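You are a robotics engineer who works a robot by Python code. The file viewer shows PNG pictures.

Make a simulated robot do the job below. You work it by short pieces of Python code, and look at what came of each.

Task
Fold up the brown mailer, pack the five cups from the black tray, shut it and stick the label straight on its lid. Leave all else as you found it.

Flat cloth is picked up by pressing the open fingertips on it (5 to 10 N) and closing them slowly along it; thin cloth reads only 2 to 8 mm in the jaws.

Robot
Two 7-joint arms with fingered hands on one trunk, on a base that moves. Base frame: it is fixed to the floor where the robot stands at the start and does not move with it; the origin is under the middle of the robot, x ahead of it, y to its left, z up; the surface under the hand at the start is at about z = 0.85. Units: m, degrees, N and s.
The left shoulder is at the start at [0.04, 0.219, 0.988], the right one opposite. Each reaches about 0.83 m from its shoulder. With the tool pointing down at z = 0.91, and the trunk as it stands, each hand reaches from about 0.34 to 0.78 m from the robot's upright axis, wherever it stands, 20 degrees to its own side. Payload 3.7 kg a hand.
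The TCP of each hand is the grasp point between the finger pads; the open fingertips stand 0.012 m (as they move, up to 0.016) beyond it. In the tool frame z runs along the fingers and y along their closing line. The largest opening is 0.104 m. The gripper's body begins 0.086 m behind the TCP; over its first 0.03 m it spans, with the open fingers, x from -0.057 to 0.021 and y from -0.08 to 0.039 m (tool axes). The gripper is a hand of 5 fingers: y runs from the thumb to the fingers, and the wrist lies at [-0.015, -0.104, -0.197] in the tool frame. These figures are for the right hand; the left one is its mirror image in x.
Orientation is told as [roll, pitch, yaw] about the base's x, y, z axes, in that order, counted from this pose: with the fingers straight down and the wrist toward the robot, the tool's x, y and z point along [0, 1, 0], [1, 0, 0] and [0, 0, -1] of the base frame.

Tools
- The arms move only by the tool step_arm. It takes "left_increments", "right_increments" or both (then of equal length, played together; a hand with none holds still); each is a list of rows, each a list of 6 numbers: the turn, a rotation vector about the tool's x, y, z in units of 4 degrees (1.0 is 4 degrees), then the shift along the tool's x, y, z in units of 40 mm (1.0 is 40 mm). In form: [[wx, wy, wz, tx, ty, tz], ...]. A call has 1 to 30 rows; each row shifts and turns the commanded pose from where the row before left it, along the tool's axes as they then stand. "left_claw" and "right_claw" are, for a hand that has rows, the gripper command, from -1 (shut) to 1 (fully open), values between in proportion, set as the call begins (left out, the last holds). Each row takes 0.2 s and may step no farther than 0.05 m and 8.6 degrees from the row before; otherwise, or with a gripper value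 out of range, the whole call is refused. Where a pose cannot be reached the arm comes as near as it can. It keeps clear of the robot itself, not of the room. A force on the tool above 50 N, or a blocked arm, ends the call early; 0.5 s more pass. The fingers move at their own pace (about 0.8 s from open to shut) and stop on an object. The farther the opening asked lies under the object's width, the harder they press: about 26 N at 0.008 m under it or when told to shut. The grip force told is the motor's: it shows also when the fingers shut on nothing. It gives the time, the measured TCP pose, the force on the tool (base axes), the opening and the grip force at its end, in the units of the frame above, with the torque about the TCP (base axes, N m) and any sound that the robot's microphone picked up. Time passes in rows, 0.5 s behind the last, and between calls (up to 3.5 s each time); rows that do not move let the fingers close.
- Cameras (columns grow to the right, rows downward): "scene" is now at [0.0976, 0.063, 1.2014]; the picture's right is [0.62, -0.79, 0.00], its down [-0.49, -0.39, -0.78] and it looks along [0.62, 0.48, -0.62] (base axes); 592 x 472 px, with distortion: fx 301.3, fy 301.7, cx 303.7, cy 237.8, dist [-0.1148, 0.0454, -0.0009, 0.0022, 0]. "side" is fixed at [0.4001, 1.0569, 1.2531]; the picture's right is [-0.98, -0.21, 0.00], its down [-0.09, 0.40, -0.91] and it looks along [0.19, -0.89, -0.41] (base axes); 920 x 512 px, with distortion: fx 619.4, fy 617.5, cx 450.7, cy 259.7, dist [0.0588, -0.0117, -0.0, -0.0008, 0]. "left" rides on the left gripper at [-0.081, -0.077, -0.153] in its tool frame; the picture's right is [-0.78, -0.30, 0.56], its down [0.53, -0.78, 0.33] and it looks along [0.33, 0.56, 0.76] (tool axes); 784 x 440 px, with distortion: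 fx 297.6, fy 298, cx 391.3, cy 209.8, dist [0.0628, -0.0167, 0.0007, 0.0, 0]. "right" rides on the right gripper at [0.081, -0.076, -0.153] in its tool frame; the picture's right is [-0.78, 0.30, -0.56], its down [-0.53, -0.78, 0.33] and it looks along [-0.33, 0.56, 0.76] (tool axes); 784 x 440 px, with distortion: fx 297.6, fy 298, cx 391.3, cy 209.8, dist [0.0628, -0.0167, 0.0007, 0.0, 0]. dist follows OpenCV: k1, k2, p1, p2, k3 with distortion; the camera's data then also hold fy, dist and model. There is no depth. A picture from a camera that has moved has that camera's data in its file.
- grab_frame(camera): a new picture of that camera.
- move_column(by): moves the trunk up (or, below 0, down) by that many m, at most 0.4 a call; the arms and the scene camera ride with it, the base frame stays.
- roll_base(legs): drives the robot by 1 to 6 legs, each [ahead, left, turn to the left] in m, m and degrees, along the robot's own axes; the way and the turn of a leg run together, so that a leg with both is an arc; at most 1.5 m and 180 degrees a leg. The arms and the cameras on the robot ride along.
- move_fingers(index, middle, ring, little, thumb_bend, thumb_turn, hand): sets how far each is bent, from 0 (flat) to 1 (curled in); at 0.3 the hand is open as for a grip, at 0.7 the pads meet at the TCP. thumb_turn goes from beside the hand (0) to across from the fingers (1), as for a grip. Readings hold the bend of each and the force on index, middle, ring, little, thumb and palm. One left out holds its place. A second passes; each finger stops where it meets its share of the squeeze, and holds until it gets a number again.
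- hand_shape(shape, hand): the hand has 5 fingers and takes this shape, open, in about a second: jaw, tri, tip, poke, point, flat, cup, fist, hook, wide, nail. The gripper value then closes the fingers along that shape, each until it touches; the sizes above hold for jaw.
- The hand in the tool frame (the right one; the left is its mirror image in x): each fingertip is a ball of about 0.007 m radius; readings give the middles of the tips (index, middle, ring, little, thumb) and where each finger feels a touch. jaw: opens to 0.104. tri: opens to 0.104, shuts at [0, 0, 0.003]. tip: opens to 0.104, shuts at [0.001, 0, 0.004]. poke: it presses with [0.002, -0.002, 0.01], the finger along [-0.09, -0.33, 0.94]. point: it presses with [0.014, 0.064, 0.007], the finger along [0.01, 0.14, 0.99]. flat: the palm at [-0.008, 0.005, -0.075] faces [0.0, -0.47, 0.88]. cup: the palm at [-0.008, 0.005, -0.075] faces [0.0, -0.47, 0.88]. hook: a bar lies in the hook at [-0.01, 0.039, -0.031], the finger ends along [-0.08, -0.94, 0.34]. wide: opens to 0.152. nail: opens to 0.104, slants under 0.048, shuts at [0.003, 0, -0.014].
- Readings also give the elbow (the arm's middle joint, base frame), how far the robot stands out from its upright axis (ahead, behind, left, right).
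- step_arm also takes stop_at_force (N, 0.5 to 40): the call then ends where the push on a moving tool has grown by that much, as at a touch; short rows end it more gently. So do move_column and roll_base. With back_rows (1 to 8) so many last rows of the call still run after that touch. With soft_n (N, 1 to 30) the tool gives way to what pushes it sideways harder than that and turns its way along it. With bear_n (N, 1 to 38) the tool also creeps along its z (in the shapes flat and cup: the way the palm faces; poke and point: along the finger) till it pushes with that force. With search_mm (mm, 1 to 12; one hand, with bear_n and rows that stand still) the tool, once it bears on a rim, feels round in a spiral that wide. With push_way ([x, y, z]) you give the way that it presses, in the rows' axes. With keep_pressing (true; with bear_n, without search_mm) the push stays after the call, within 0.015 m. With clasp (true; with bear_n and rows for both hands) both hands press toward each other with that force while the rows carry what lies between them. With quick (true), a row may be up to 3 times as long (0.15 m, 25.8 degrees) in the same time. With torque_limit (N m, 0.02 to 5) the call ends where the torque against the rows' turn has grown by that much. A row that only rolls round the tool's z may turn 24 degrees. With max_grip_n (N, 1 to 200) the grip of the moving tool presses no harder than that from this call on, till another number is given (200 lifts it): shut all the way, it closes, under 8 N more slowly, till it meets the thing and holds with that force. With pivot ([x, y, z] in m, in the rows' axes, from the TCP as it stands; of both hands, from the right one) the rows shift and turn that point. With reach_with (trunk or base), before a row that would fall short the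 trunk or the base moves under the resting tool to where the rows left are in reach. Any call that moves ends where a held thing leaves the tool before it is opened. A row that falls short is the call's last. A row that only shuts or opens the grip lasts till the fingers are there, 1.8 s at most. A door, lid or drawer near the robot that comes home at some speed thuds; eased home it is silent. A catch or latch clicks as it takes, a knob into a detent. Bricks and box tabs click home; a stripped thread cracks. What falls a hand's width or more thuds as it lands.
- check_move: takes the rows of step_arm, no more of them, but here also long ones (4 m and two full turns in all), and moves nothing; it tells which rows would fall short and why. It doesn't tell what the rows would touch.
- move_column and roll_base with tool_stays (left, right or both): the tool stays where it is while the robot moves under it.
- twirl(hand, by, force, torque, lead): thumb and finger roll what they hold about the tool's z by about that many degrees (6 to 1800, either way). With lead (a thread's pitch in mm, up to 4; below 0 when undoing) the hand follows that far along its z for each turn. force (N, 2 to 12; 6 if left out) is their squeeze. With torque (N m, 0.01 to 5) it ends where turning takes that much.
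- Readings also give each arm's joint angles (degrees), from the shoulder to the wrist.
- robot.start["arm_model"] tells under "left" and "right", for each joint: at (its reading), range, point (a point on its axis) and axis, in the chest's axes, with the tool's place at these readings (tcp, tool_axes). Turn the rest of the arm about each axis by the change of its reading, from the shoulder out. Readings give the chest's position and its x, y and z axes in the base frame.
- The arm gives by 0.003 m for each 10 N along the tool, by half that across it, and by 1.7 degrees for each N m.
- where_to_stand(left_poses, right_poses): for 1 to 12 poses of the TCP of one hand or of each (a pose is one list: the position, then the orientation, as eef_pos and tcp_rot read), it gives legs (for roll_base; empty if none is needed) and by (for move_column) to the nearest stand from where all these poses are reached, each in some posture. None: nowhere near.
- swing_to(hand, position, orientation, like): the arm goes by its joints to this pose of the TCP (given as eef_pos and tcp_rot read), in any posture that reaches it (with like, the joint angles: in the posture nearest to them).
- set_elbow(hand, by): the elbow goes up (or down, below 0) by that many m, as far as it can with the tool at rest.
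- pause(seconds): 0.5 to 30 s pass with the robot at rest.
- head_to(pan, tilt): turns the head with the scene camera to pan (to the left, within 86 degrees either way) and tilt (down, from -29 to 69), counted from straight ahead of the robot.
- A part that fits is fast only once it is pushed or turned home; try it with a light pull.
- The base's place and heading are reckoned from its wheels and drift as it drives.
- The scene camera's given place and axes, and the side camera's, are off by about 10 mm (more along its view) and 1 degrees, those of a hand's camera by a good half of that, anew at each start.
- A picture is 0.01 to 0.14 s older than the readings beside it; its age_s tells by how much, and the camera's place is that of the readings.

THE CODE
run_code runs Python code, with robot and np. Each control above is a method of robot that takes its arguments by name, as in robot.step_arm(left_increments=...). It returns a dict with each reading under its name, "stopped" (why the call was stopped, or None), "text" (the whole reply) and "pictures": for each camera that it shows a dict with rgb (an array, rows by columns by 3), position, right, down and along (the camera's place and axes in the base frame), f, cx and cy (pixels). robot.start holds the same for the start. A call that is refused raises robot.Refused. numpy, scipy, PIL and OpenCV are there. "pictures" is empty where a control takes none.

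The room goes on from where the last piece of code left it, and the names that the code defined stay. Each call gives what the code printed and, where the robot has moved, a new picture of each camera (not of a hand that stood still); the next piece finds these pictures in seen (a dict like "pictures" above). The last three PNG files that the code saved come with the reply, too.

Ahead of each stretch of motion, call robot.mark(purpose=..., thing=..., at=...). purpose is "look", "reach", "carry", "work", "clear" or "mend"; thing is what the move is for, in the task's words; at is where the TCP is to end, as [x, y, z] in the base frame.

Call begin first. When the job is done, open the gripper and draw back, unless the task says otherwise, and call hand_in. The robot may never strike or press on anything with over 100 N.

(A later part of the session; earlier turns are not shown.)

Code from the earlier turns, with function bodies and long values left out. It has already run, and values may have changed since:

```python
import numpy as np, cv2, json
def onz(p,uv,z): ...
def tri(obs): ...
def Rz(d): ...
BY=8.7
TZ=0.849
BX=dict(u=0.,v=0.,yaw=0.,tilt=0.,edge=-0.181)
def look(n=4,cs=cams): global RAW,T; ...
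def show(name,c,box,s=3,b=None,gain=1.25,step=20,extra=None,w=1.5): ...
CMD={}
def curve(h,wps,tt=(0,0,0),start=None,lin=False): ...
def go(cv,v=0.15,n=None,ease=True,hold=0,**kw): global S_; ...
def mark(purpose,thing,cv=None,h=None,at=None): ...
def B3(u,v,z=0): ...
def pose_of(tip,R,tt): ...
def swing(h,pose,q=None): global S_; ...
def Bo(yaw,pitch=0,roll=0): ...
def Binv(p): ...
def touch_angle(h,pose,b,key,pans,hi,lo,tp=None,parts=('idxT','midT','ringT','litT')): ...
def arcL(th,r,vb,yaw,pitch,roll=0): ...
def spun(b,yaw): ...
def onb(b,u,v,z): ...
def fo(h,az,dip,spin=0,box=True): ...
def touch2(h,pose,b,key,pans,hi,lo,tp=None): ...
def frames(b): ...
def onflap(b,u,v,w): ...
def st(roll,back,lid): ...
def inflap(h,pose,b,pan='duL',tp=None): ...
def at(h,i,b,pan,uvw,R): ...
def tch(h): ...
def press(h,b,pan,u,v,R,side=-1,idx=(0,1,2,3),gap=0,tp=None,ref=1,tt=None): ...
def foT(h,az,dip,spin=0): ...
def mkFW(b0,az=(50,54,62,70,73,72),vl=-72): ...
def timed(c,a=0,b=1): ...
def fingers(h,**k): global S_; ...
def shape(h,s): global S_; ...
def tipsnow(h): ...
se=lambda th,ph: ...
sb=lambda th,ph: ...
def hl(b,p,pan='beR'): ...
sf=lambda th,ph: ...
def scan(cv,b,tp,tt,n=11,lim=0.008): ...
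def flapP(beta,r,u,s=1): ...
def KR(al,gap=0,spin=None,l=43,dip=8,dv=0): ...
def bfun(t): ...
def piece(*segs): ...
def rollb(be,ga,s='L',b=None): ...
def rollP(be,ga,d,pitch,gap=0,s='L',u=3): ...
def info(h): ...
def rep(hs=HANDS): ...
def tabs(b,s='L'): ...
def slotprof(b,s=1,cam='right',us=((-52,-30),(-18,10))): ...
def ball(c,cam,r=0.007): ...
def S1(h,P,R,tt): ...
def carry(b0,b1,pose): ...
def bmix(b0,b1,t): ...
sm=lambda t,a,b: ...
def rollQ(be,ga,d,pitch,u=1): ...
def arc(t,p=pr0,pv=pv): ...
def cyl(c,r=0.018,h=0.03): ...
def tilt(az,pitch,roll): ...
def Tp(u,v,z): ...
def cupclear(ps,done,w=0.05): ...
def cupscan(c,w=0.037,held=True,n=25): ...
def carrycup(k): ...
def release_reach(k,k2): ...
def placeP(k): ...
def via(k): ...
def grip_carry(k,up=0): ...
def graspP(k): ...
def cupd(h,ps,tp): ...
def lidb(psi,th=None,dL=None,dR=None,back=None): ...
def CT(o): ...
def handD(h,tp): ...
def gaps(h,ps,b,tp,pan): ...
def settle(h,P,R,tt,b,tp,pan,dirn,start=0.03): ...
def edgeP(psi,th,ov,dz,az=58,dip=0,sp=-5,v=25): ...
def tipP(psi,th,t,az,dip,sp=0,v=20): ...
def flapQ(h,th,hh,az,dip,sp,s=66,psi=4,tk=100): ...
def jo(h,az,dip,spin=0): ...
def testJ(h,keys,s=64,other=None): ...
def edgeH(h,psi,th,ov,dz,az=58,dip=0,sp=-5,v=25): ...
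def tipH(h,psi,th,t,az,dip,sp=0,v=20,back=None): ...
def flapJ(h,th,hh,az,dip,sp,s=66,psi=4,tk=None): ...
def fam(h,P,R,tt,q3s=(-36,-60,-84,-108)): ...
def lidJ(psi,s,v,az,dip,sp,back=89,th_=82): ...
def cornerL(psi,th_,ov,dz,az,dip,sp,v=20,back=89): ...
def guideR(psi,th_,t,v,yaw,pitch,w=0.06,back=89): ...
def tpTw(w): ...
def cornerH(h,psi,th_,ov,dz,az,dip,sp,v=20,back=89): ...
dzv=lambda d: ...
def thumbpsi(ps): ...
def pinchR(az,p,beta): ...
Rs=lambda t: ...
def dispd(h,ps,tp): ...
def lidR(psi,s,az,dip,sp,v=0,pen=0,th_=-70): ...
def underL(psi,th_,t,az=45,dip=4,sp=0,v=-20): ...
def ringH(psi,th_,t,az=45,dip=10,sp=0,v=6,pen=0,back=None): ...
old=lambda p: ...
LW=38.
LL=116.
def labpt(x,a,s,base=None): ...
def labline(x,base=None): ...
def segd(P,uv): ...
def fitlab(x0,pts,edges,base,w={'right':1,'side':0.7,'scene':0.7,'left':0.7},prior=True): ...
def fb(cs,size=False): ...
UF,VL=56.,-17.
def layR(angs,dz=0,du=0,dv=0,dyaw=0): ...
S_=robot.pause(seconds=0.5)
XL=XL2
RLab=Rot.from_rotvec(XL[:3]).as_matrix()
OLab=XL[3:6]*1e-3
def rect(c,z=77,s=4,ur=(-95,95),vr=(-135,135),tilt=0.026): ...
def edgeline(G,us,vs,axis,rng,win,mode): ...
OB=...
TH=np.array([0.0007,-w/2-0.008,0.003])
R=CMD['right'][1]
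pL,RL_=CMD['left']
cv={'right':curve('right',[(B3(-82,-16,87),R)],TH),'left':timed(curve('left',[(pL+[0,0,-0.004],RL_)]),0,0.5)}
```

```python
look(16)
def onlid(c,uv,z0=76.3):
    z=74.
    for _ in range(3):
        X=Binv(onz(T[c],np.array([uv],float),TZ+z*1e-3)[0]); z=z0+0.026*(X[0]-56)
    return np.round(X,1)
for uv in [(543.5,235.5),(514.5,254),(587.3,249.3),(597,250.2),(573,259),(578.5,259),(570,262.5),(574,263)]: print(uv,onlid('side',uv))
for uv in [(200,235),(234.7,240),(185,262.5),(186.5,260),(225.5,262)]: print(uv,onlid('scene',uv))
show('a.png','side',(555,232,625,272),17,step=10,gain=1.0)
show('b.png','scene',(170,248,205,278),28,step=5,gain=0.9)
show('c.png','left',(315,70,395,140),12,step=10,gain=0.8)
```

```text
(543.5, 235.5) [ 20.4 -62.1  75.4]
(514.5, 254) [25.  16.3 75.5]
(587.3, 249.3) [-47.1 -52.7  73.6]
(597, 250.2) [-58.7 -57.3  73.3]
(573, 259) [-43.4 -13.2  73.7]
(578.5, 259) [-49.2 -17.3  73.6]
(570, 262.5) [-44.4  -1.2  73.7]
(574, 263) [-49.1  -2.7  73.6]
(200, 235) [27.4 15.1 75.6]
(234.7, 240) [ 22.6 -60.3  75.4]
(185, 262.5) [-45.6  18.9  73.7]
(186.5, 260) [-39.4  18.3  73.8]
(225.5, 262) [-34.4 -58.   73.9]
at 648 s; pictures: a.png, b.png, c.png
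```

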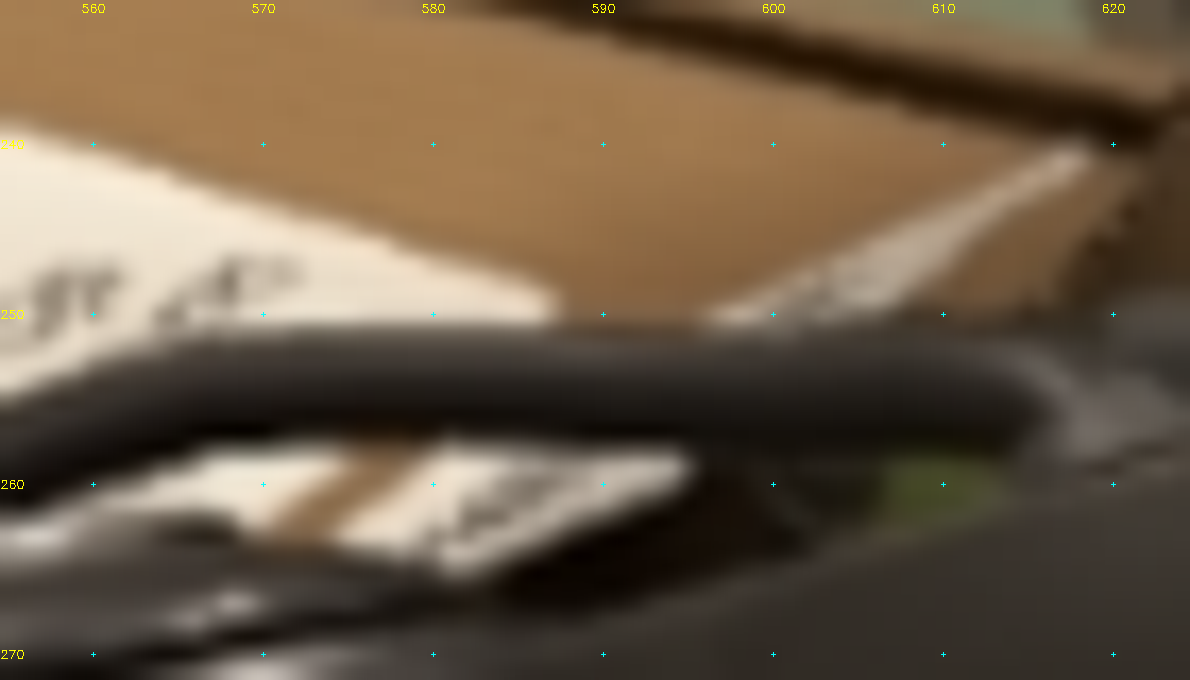

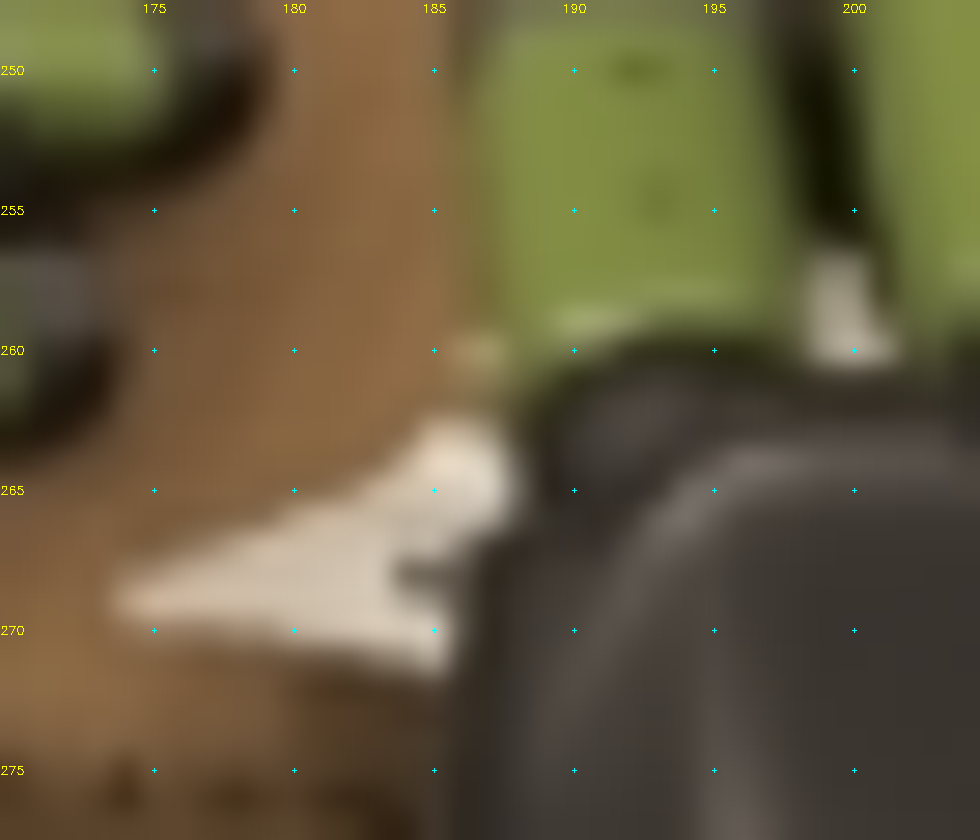

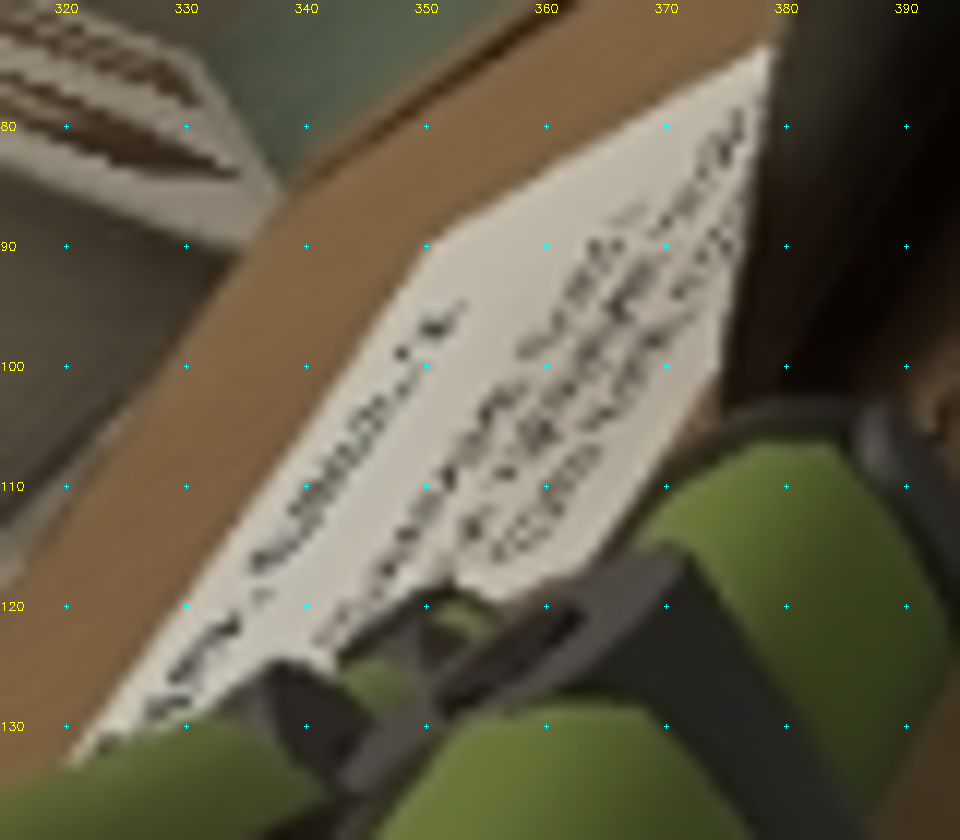

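```python
cv={'right':curve('right',[(B3(-76.5,-17,84),R)],TH)}
mark('mend','label',cv,'right')
go(cv,n=4,hold=1); info('right')
look(6)
show('b.png','right',(250,180,500,360),4.8,step=20,gain=1.2)
show('c.png','left',(300,0,520,170),5.5,step=10,gain=1.3)
show('a.png','side',(500,225,630,275),9,step=10,gain=1.0)
```

```text
t 649.9 stopped: None {}
  left tcp [-25.3 112.   21.9] err [ 1.6 -1.   6.6] 2.5deg F [ 1.2 -2.4 12.6] ff [0.0, 7.2, 4.8, 0.0, 0.1, 0.0] open 0.0 q [90, 32, -123, 57, -4, 62, 76] elb z 0.29
  right tcp [-87.6 -16.1 105.8] err [-0.7  2.6  2.7] 0.3deg F [-2.2  2.   0.1] ff [0.0, 0.0, 0.0, 0.0, 1.7, 0.1] open 0.0288 q [21, 7, -63, 109, -72, -79, 93] elb z 0.01
[[0.0095, 0.0208, 0.0033], [-0.0082, 0.0217, 0.0044], [-0.0255, -0.0068, -0.0558], [-0.036, -0.0079, -0.0625], [0.0005, -0.021, 0.0032]] [0.59, 0.59, 0.95, 0.96, 0.59, 1.0] grip 0.2
[[-58.0, -14.0, 125.0], [-50.0, -28.0, 119.0], [-105.0, -69.0, 114.0], [-107.0, -81.0, 112.0], [-78.0, -15.0, 87.0]] [None, None, None, None, [0.0019, -0.0145, 0.003]] {}
at 650 s; pictures: scene, right, side, b.png, c.png, a.png
```

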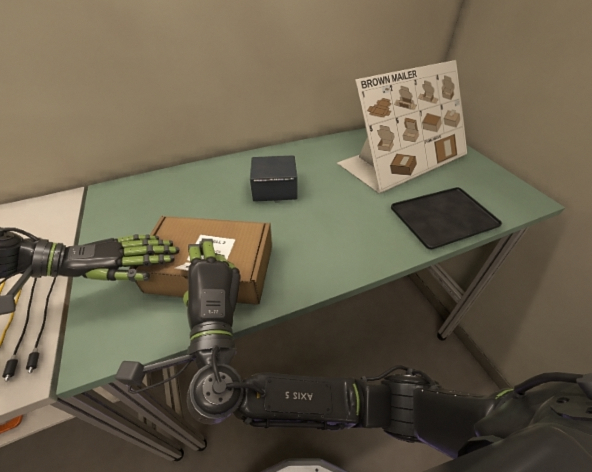

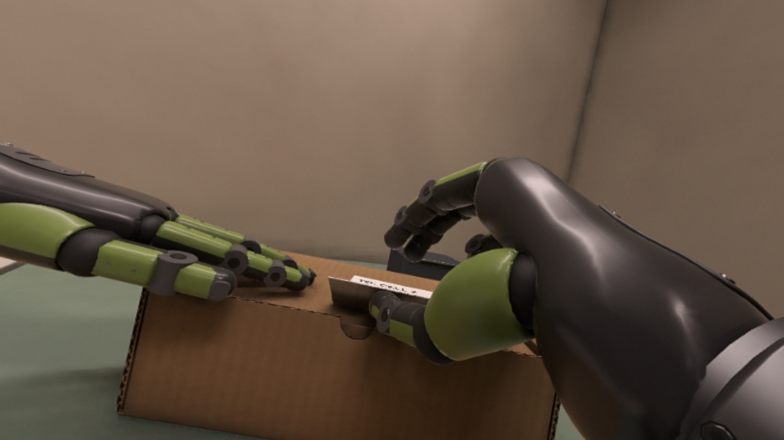

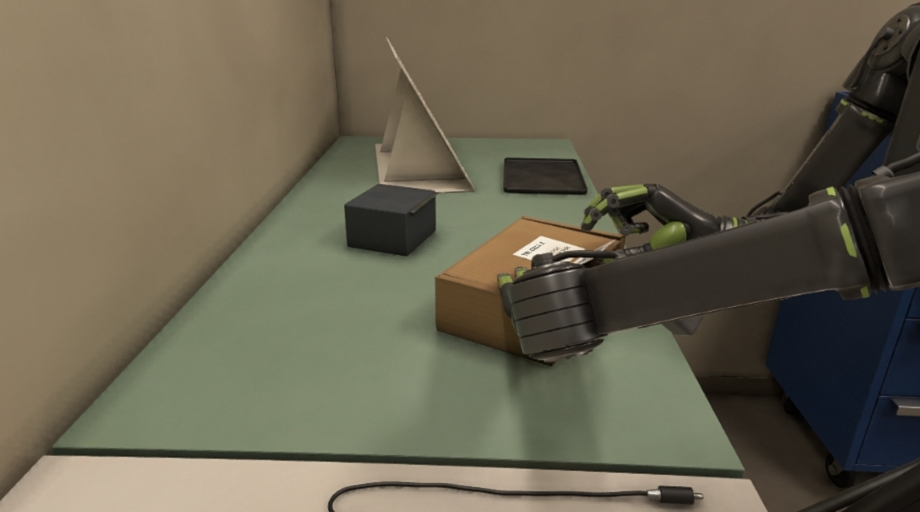

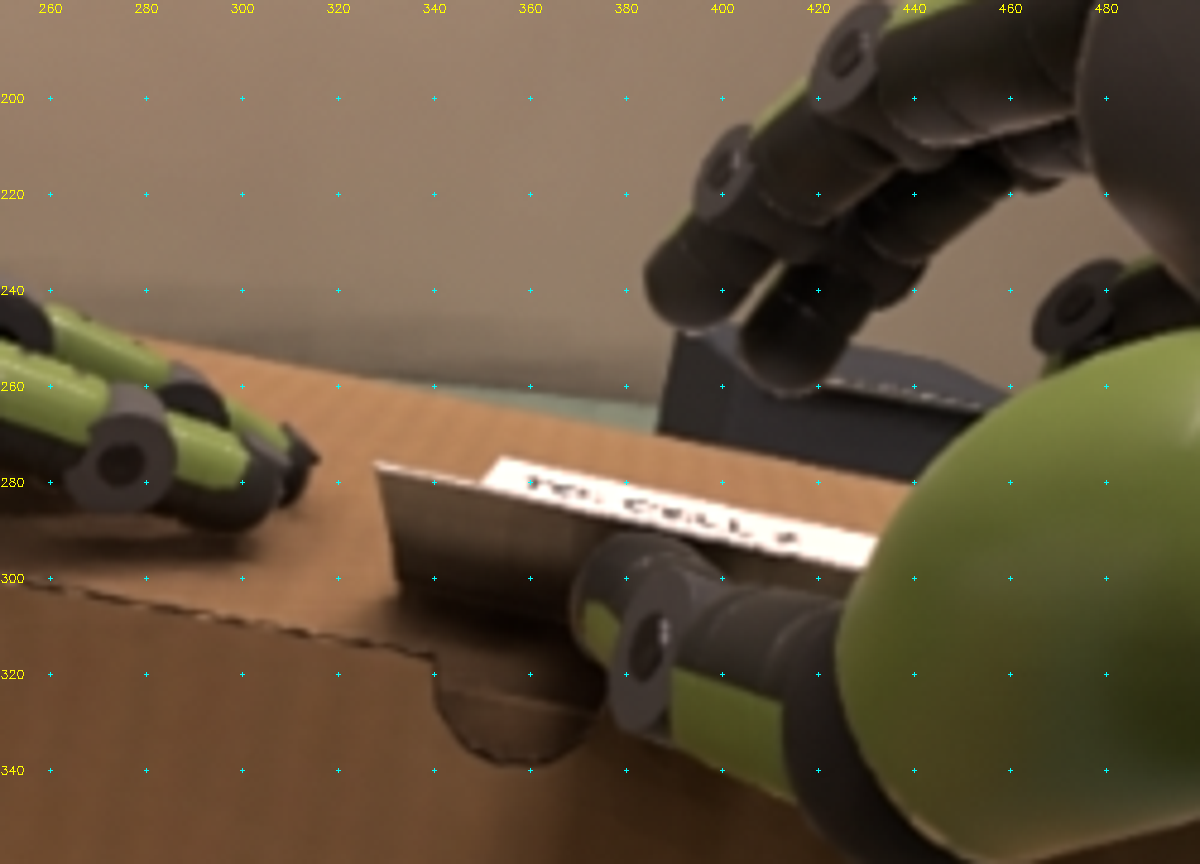

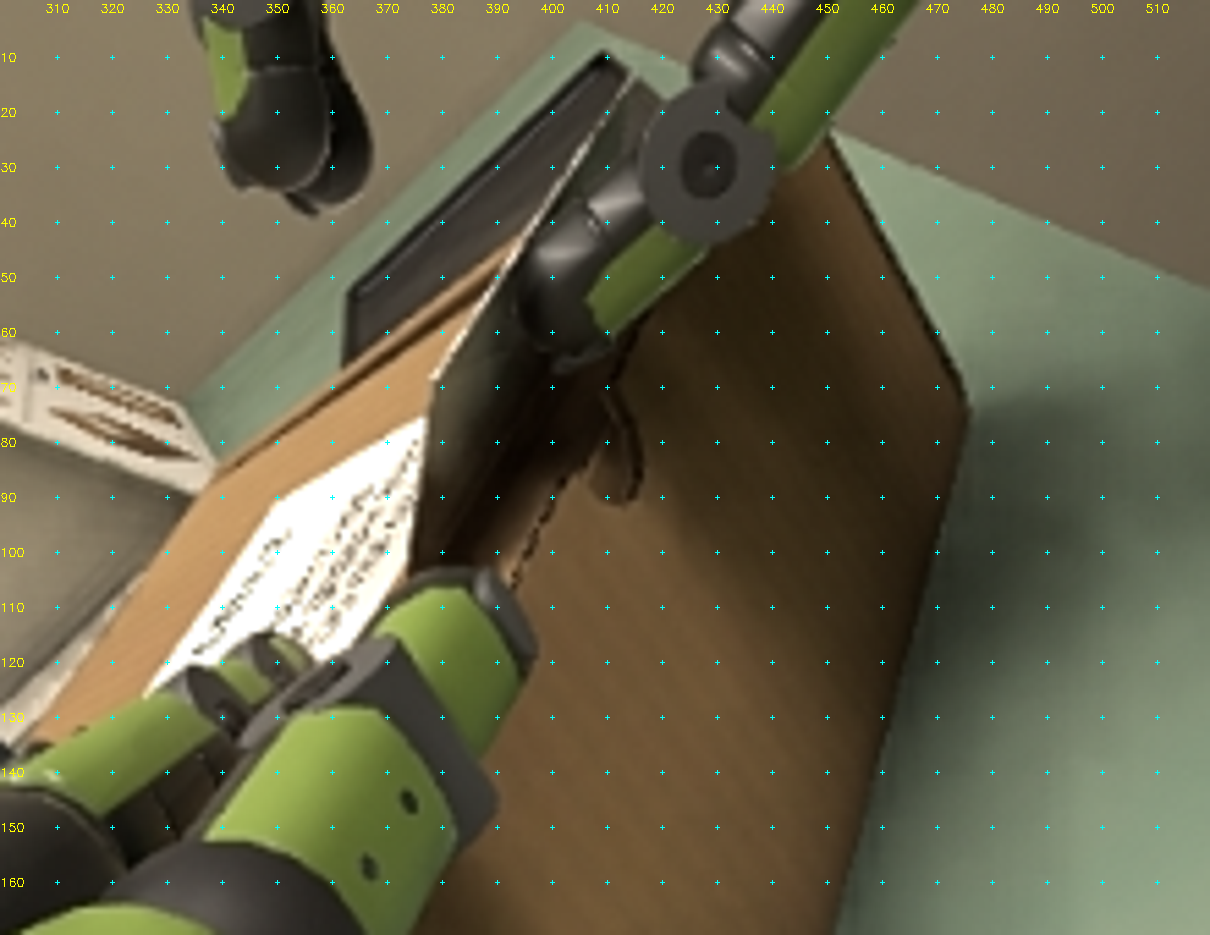

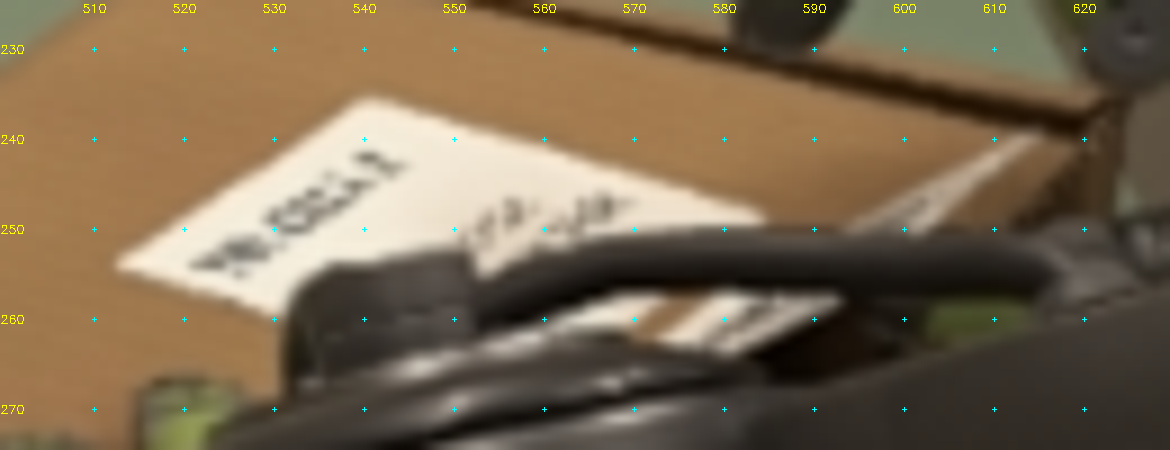

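```python
look(4)
from PIL import Image
def sv(name,c,box=None,s=2,gain=1.2):
    im=Image.fromarray(np.clip(np.asarray(T[c]['rgb']).astype(float)*gain,0,255).astype(np.uint8))
    if box: im=im.crop(box)
    im=im.resize((int(im.width*s),int(im.height*s)),Image.LANCZOS); im.save(name)
sv('a.png','scene',None,2,1.1); sv('b.png','right',None,1.7,1.1); sv('c.png','side',(200,60,700,360),2.6,1.1)
print(XL,RLab,OLab,UF,VL,LL,LW); info('right'); info('left'); print(OB)
```

```text
[ -1.10462299  -1.52939262  -1.68855991   7.35724135   0.50270318
 -11.26921687  11.30833336   5.20810499   2.76435308] [[-0.47342758  0.86148357  0.18360934]
 [ 0.09769922 -0.15580591  0.98294424]
 [ 0.87539773  0.4832914  -0.01040346]] [ 0.00735724  0.0005027  -0.01126922] 56.0 -17.0 116.0 38.0
[[0.0095, 0.0208, 0.0033], [-0.0082, 0.0217, 0.0044], [-0.0255, -0.0068, -0.0558], [-0.036, -0.0079, -0.0625], [0.0005, -0.021, 0.0032]] [0.59, 0.59, 0.95, 0.96, 0.59, 1.0] grip 0.2
[[-58.0, -14.0, 125.0], [-50.0, -28.0, 119.0], [-105.0, -69.0, 114.0], [-107.0, -81.0, 112.0], [-78.0, -15.0, 87.0]] [None, None, None, None, [0.0019, -0.0145, 0.003]] {}
[[-0.0122, 0.0969, -0.0275], [0.0108, 0.1067, -0.0209], [0.0326, 0.0976, -0.0238], [0.0546, 0.0757, -0.0366], [-0.0418, 0.0569, -0.0469]] [0.0, 0.0, 0.0, 0.0, 0.32, 0.0] grip 0.0
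[[-48.0, 46.0, 83.0], [-22.0, 47.0, 80.0], [-8.0, 66.0, 79.0], [-0.0, 98.0, 83.0], [-95.0, 71.0, 87.0]] [None, [0.0101, 0.1055, -0.0146], [0.033, 0.0961, -0.0181], None, None] {}
{'scene': [((1, -1, 1), (270.6, 224.4)), ((-1, -1, 1), (253.9, 284)), ((-1, -1, 0), (257.6, 306.2)), ((-1, 1, 0), (141.3, 292)), ((-1, 1, 1), (126.8, 269.7)), ((1, -1, 0), (272.3, 248))], 'right': [((-1, 1, 1), (163, 276)), ((-1, -1, 1), (536.5, 352)), ((-1, 1, 0), (138, 393))]}
at 650 s; pictures: a.png, b.png, c.png
```

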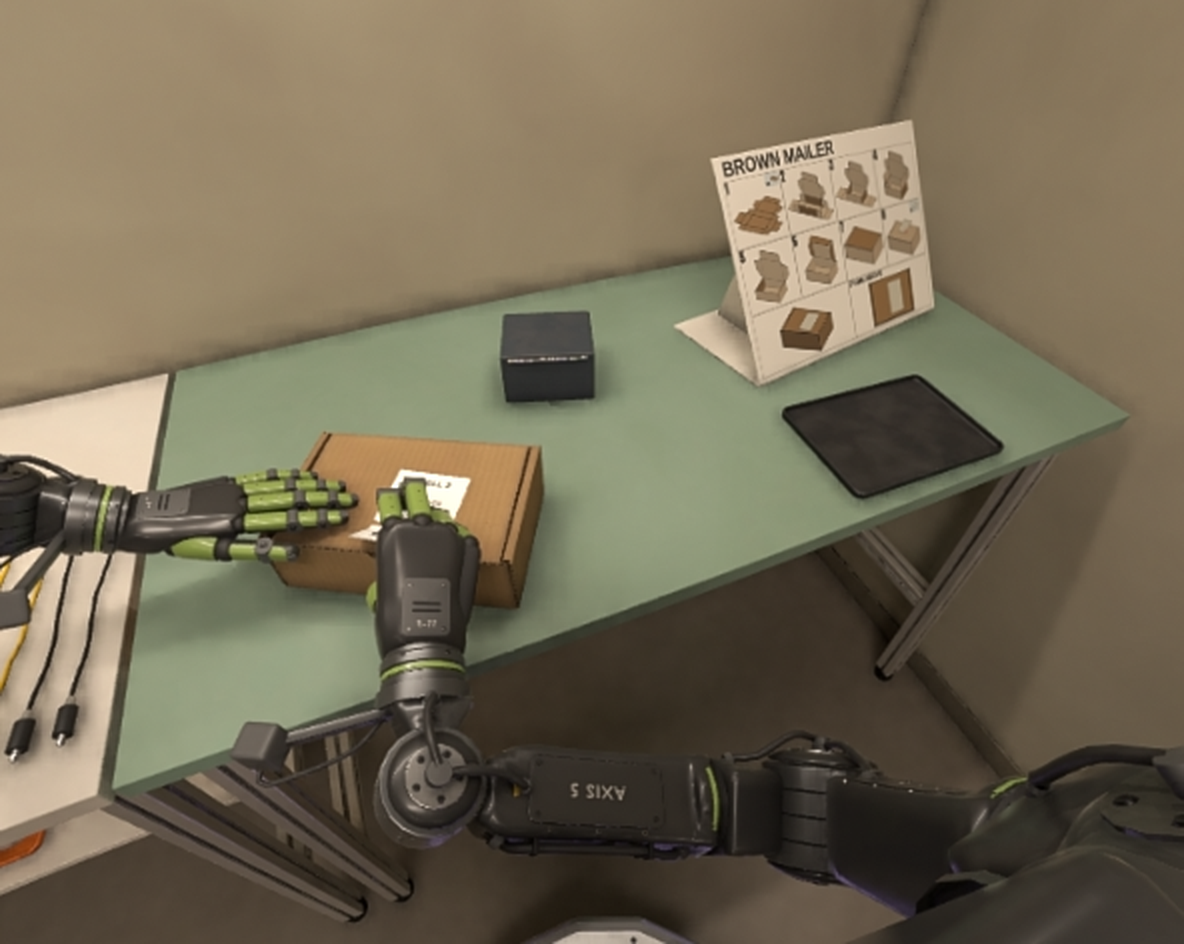

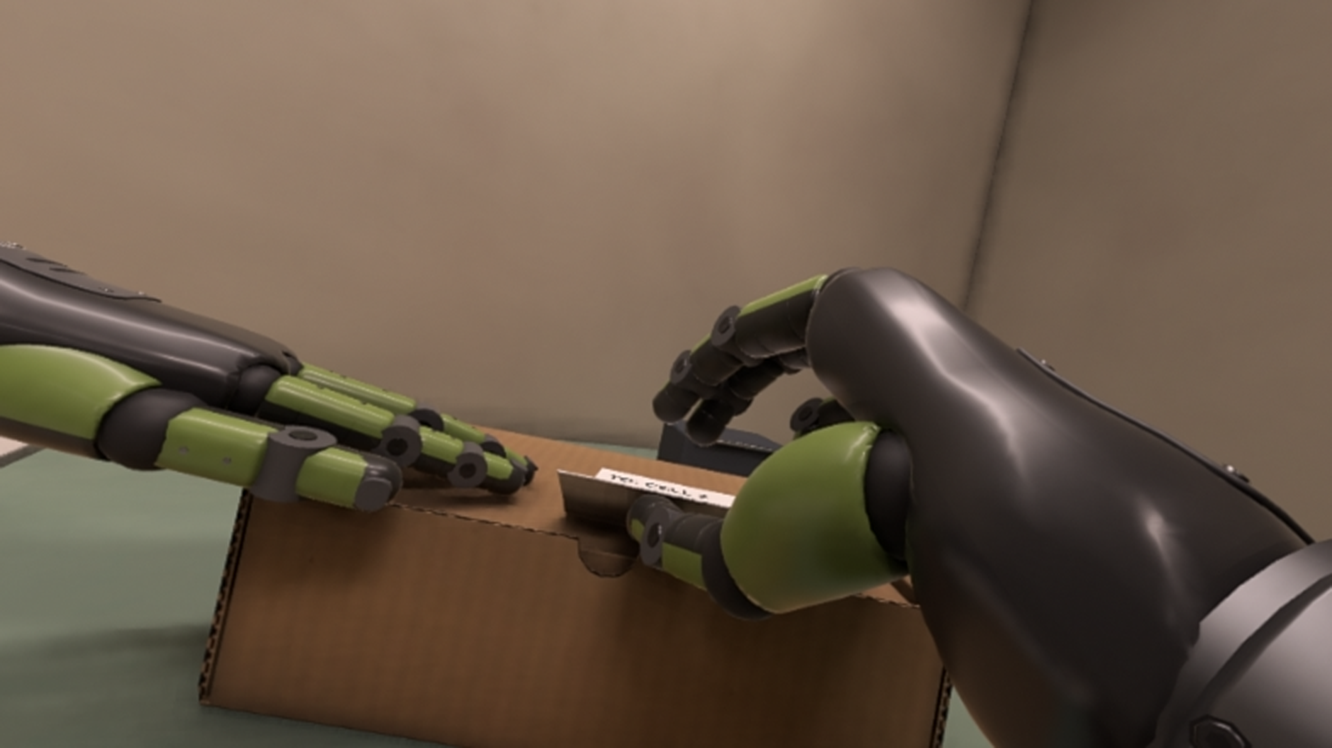

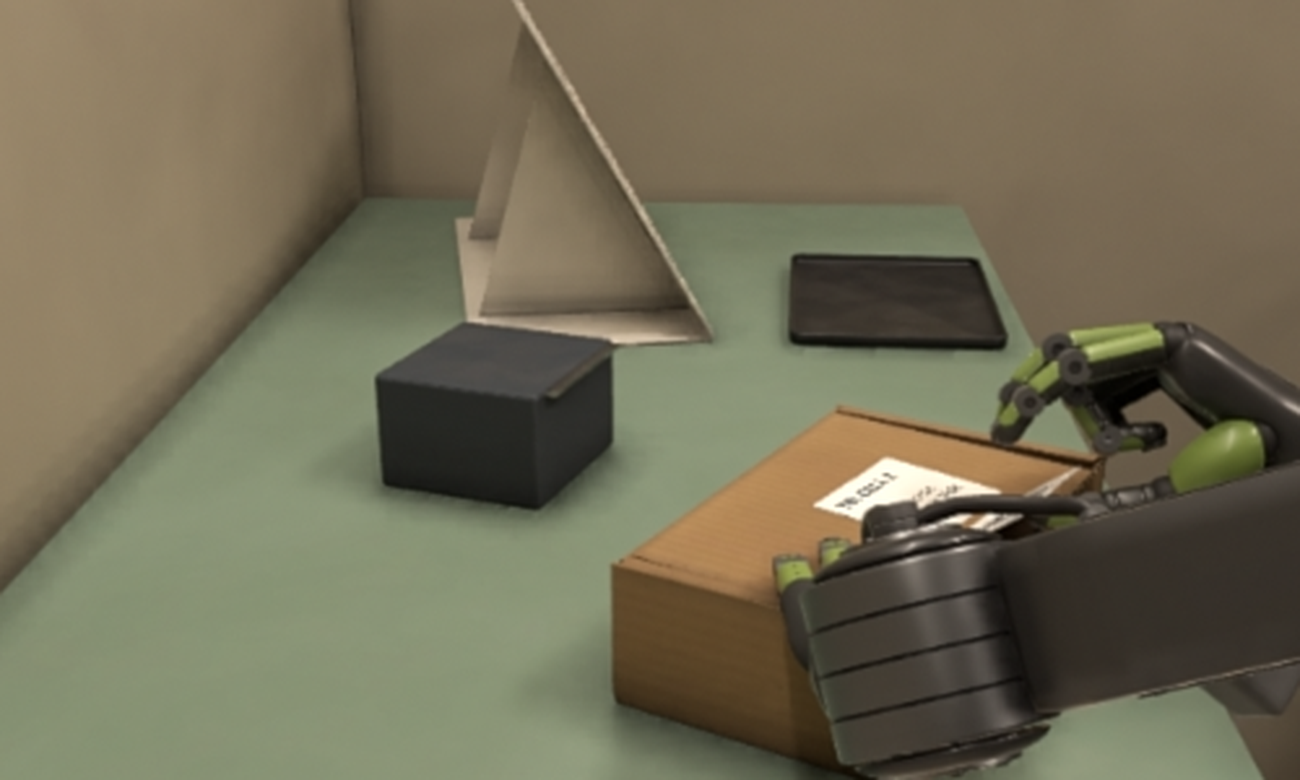

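```python
p,R=CMD['right']
cv={'right':curve('right',[(p-R[:,1]*0.008,None)])}
mark('mend','label',cv)
go(cv,n=2,hold=3,right_claw=-1,max_grip_n=18)
info('right'); print(S_['right_ft_force'],S_['left_ft_force'])
look(3)
sv('b.png','right',(250,150,560,400),4,1.2); sv('c.png','side',(460,170,700,330),5,1.1); sv('a.png','scene',(120,200,300,320),6,1.1)
```

```text
t 651.4 stopped: None {}
  left tcp [-25.  111.9  21.7] err [ 1.9 -1.1  6.4] 2.6deg F [-0.1 -1.2 12.7] ff [0.1, 7.6, 4.5, 0.0, 0.1, 0.0] open 0.0 q [90, 32, -123, 57, -4, 62, 76] elb z 0.29
  right tcp [-89.8 -14.1  97.9] err [0.3 1.5 1.4] 0.4deg F [2.3 0.8 0.6] ff [1.3, 2.9, 0.1, 0.0, 0.9, 0.0] open 0.0077 q [21, 7, -64, 108, -73, -79, 94] elb z 0.01
[[0.0067, 0.0015, 0.0016], [-0.009, 0.0024, 0.0021], [-0.025, -0.0076, -0.056], [-0.0359, -0.0083, -0.0622], [0.0015, -0.0108, 0.0005]] [0.72, 0.72, 0.96, 0.97, 0.64, 1.0] grip 17.6
[[-72.0, -13.0, 101.0], [-65.0, -27.0, 96.0], [-109.0, -68.0, 106.0], [-110.0, -80.0, 104.0], [-77.0, -17.0, 89.0]] [[0.0066, -0.0043, 0.0003], [-0.0092, -0.0028, 0.0013], None, None, [0.0022, -0.0042, 0.0024]] {}
[2.2, 1.1, 0.6] [0.1, -1.2, 12.7]
at 651 s; pictures: scene, right, side, b.png, c.png, a.png
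```

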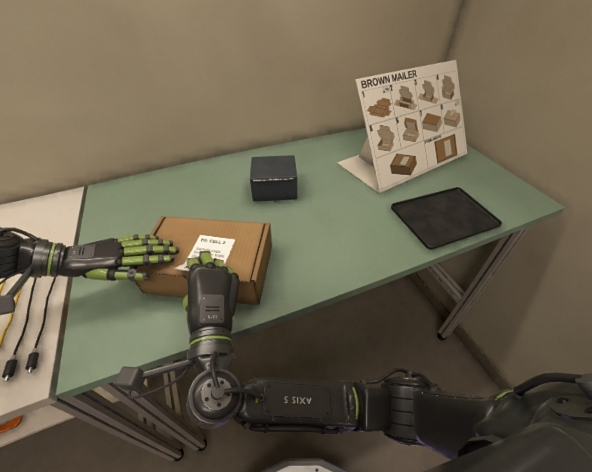

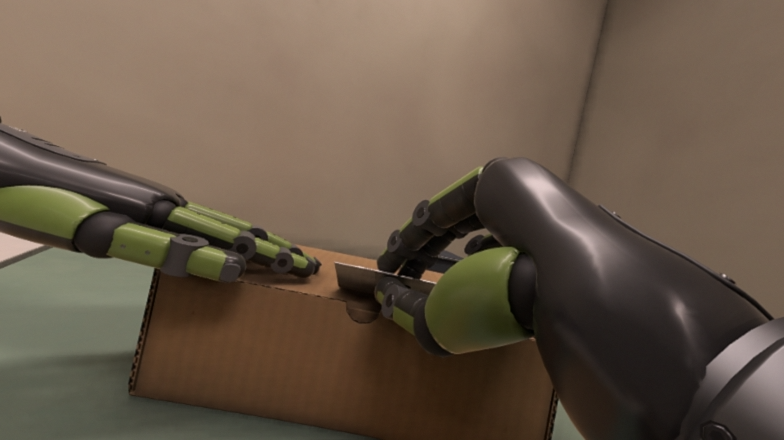

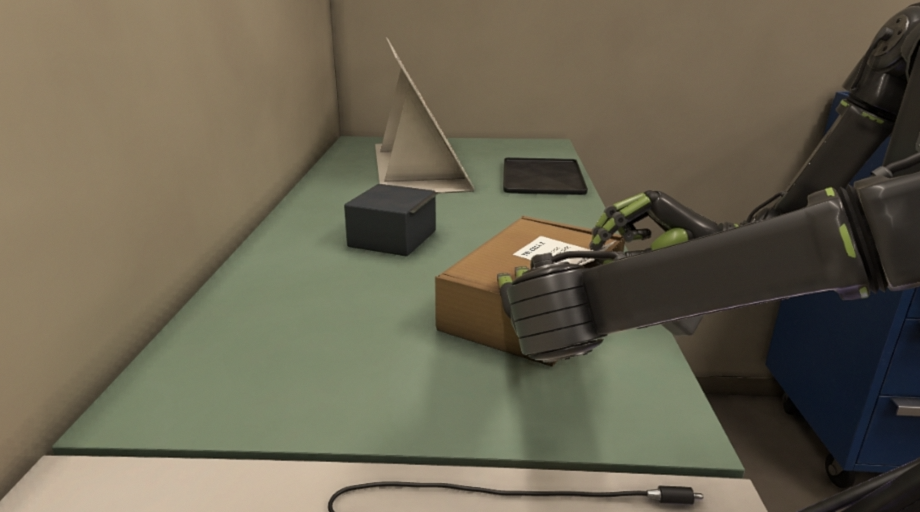

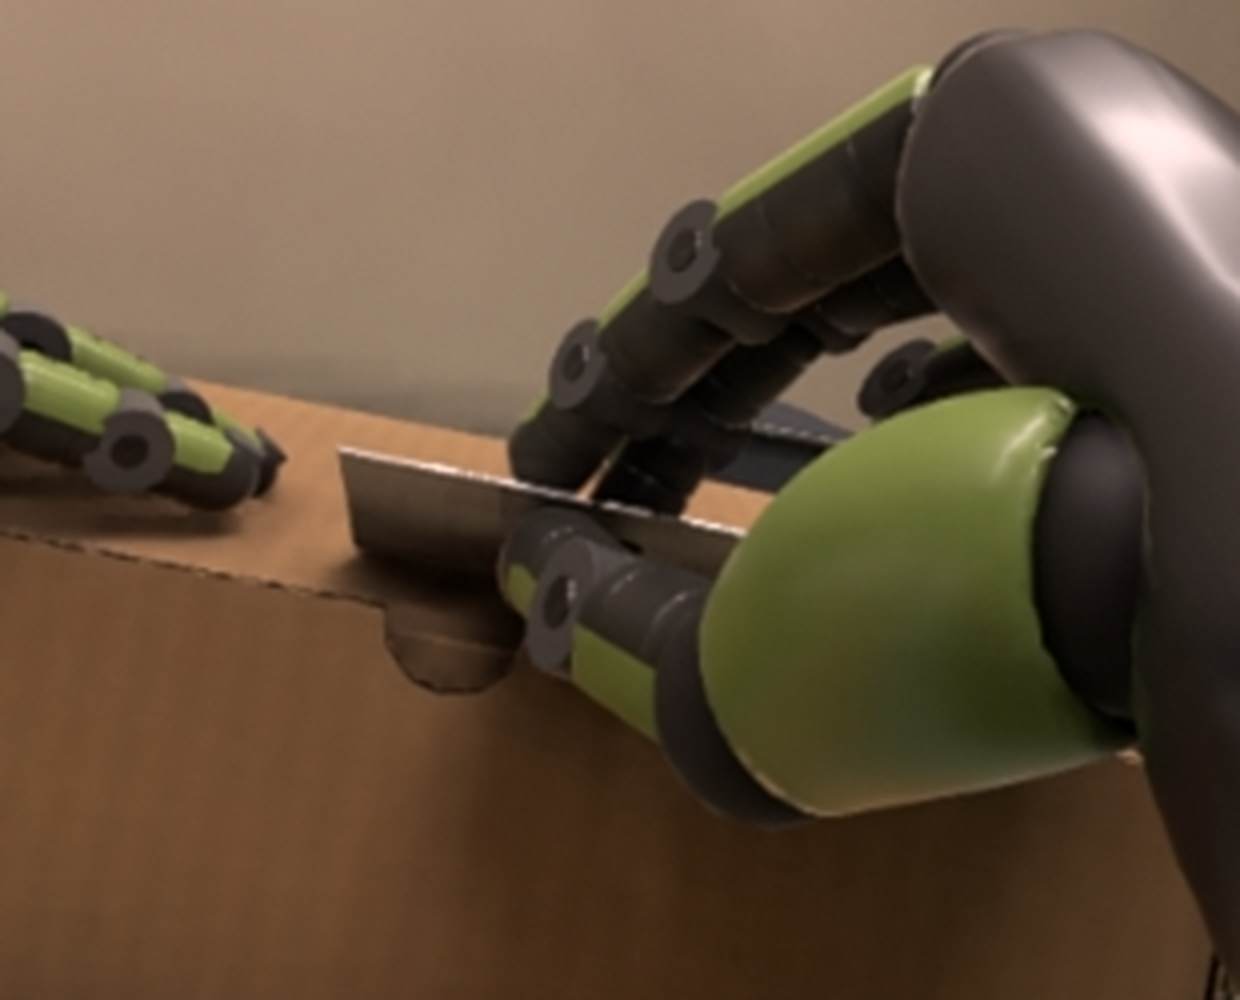

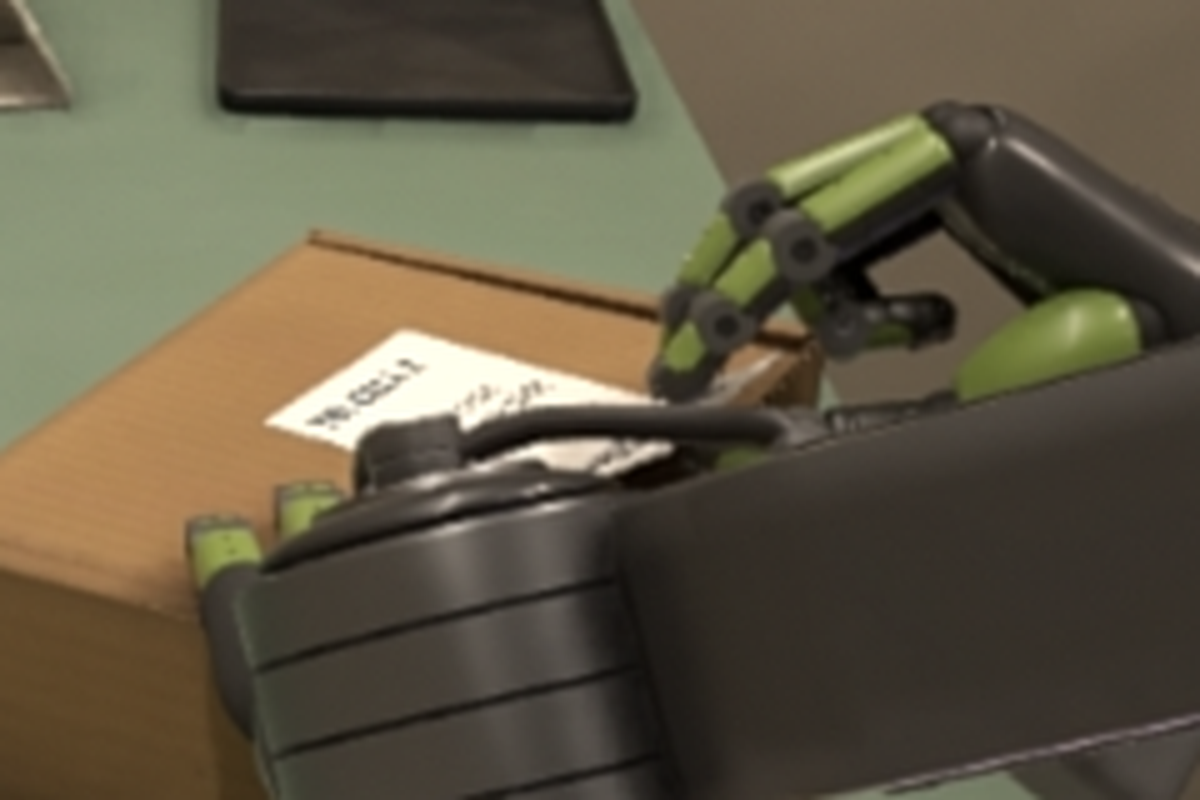

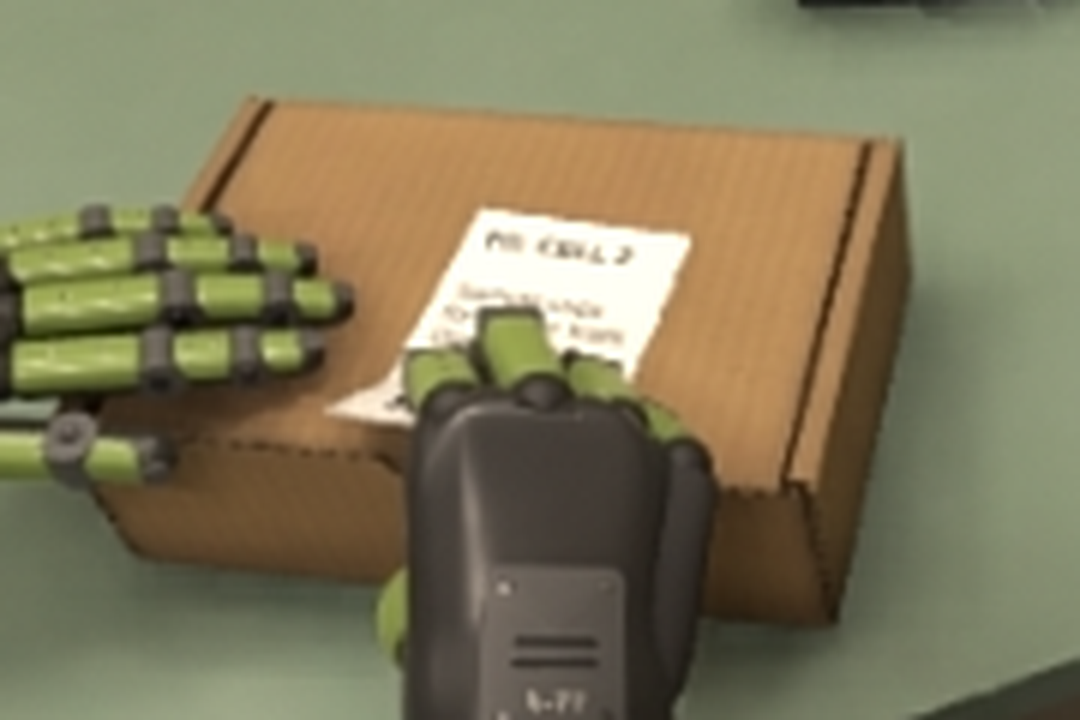

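```python
S_=robot.pause(seconds=1.0); rep(); info('right'); print(S_['right_ft_force'],S_['right_ft_torque'])
```

```text
t 652.4 stopped: None {}
  left tcp [-25.3 111.7  21.9] err [ 1.6 -1.3  6.6] 2.6deg F [ 0.7 -1.  11.1] ff [0.0, 7.3, 4.0, 0.1, 0.0, 0.1] open 0.0 q [90, 32, -123, 57, -4, 62, 76] elb z 0.29
  right tcp [-90.4 -15.6  97.9] err [-0.2 -0.1  1.4] 0.4deg F [ 1.8 -0.4 -0.6] ff [6.0, 8.4, 0.0, 0.0, 13.2, 0.0] open 0.0007 q [21, 7, -64, 108, -73, -79, 94] elb z 0.01
[[0.0076, 0.0016, 0.002], [-0.0071, 0.0011, 0.0033], [-0.0248, -0.0057, -0.0635], [-0.0363, -0.0063, -0.0698], [0.0027, -0.0097, 0.0011]] [0.72, 0.72, 1.0, 1.0, 0.65, 1.0] grip 17.5
[[-71.0, -14.0, 101.0], [-65.0, -26.0, 95.0], [-113.0, -73.0, 111.0], [-115.0, -86.0, 108.0], [-76.0, -17.0, 91.0]] [[0.0075, -0.0037, 0.0014], [-0.0073, -0.0045, 0.002], None, None, [0.0015, -0.0047, 0.0024]] {}
[1.8, -0.1, -0.6] [-0.04, 0.03, -0.01]
at 652 s; pictures: scene, right, side
```

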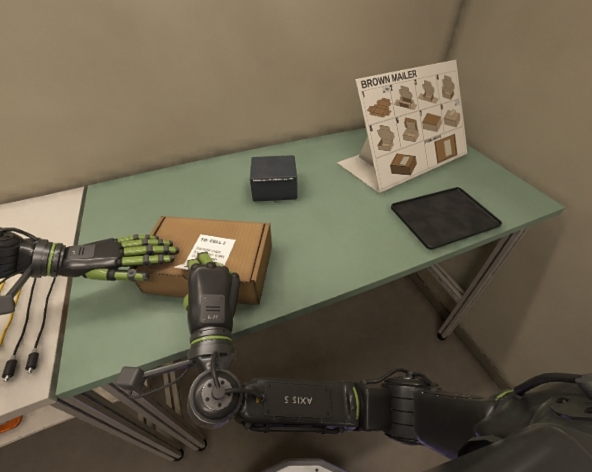

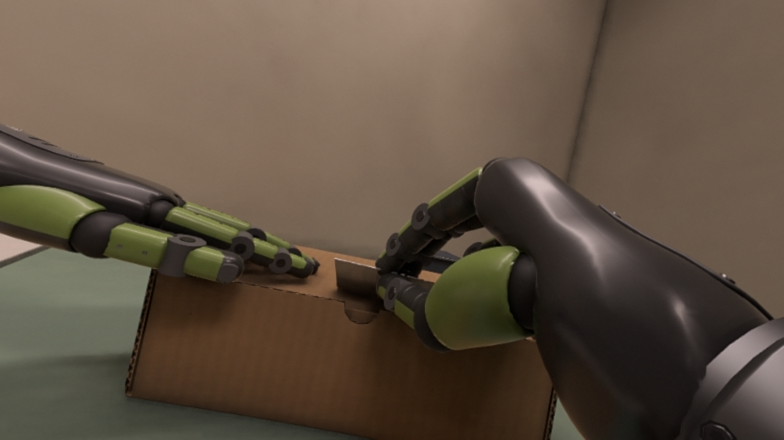

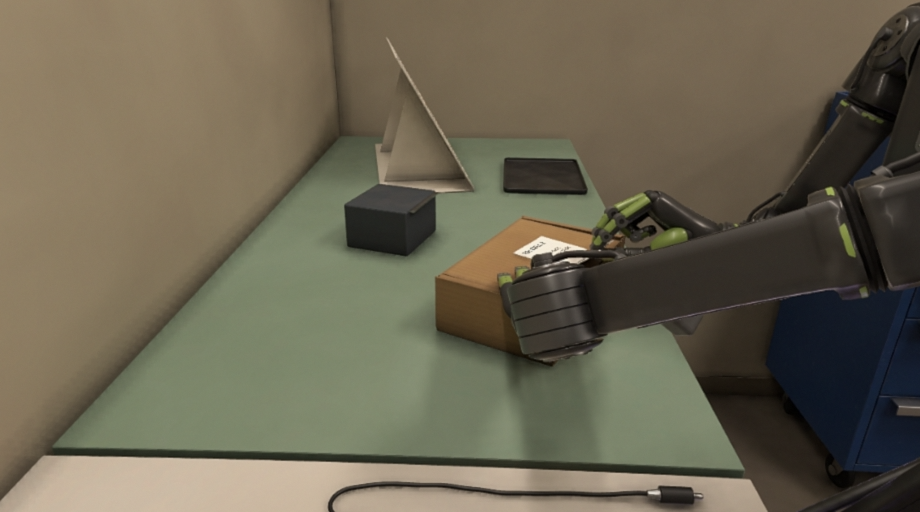

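```python
def dB(u,v,z): return Rz(BX['yaw'])@np.array([u,v,z])*1e-3
def Fb(h): return np.round(np.array(S_[h+'_ft_force'])@Rz(BY)@Rz(BX['yaw']),1)
p,R=CMD['right']
cv={'right':curve('right',[(p+dB(2,0,9),None)])}
mark('mend','label',cv)
go(cv,n=4,hold=2,ease=False,stop_at_force=10)
info('right'); print(Fb('right'),Fb('left'))
look(3)
sv('b.png','right',(250,150,560,400),4,1.2); sv('c.png','side',(460,170,700,330),5,1.1); sv('a.png','scene',(120,200,300,320),6,1.1)
```

```text
t 653.8 stopped: None {}
  left tcp [-25.3 111.8  21.8] err [ 1.6 -1.2  6.5] 2.6deg F [ 1.6 -0.9 11.6] ff [0.0, 7.7, 3.7, 0.1, 0.0, 0.0] open 0.0 q [90, 32, -123, 57, -4, 62, 76] elb z 0.29
  right tcp [-87.3 -15.5 106.8] err [1.1 1.  1.3] 0.4deg F [-3.5 -2.1 -0.3] ff [7.0, 8.1, 0.1, 0.0, 15.2, 0.0] open 0.0 q [21, 7, -63, 109, -72, -79, 93] elb z 0.01
[[0.0086, 0.0011, 0.0027], [-0.007, 0.0007, 0.0022], [-0.0248, -0.0049, -0.0648], [-0.0375, -0.0057, -0.0709], [0.0027, -0.0097, 0.0011]] [0.72, 0.72, 1.0, 1.0, 0.65, 1.0] grip 18.5
[[-69.0, -11.0, 110.0], [-64.0, -25.0, 104.0], [-111.0, -72.0, 121.0], [-112.0, -86.0, 118.0], [-74.0, -15.0, 99.0]] [[0.0085, -0.0042, 0.0022], [-0.0074, -0.0043, 0.0023], None, None, [0.0026, -0.0054, 0.0016]] {}
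[-2.  -3.5 -0.3] [ 1.8  0.  11.6]
at 654 s; pictures: scene, right, side, b.png, c.png, a.png
```

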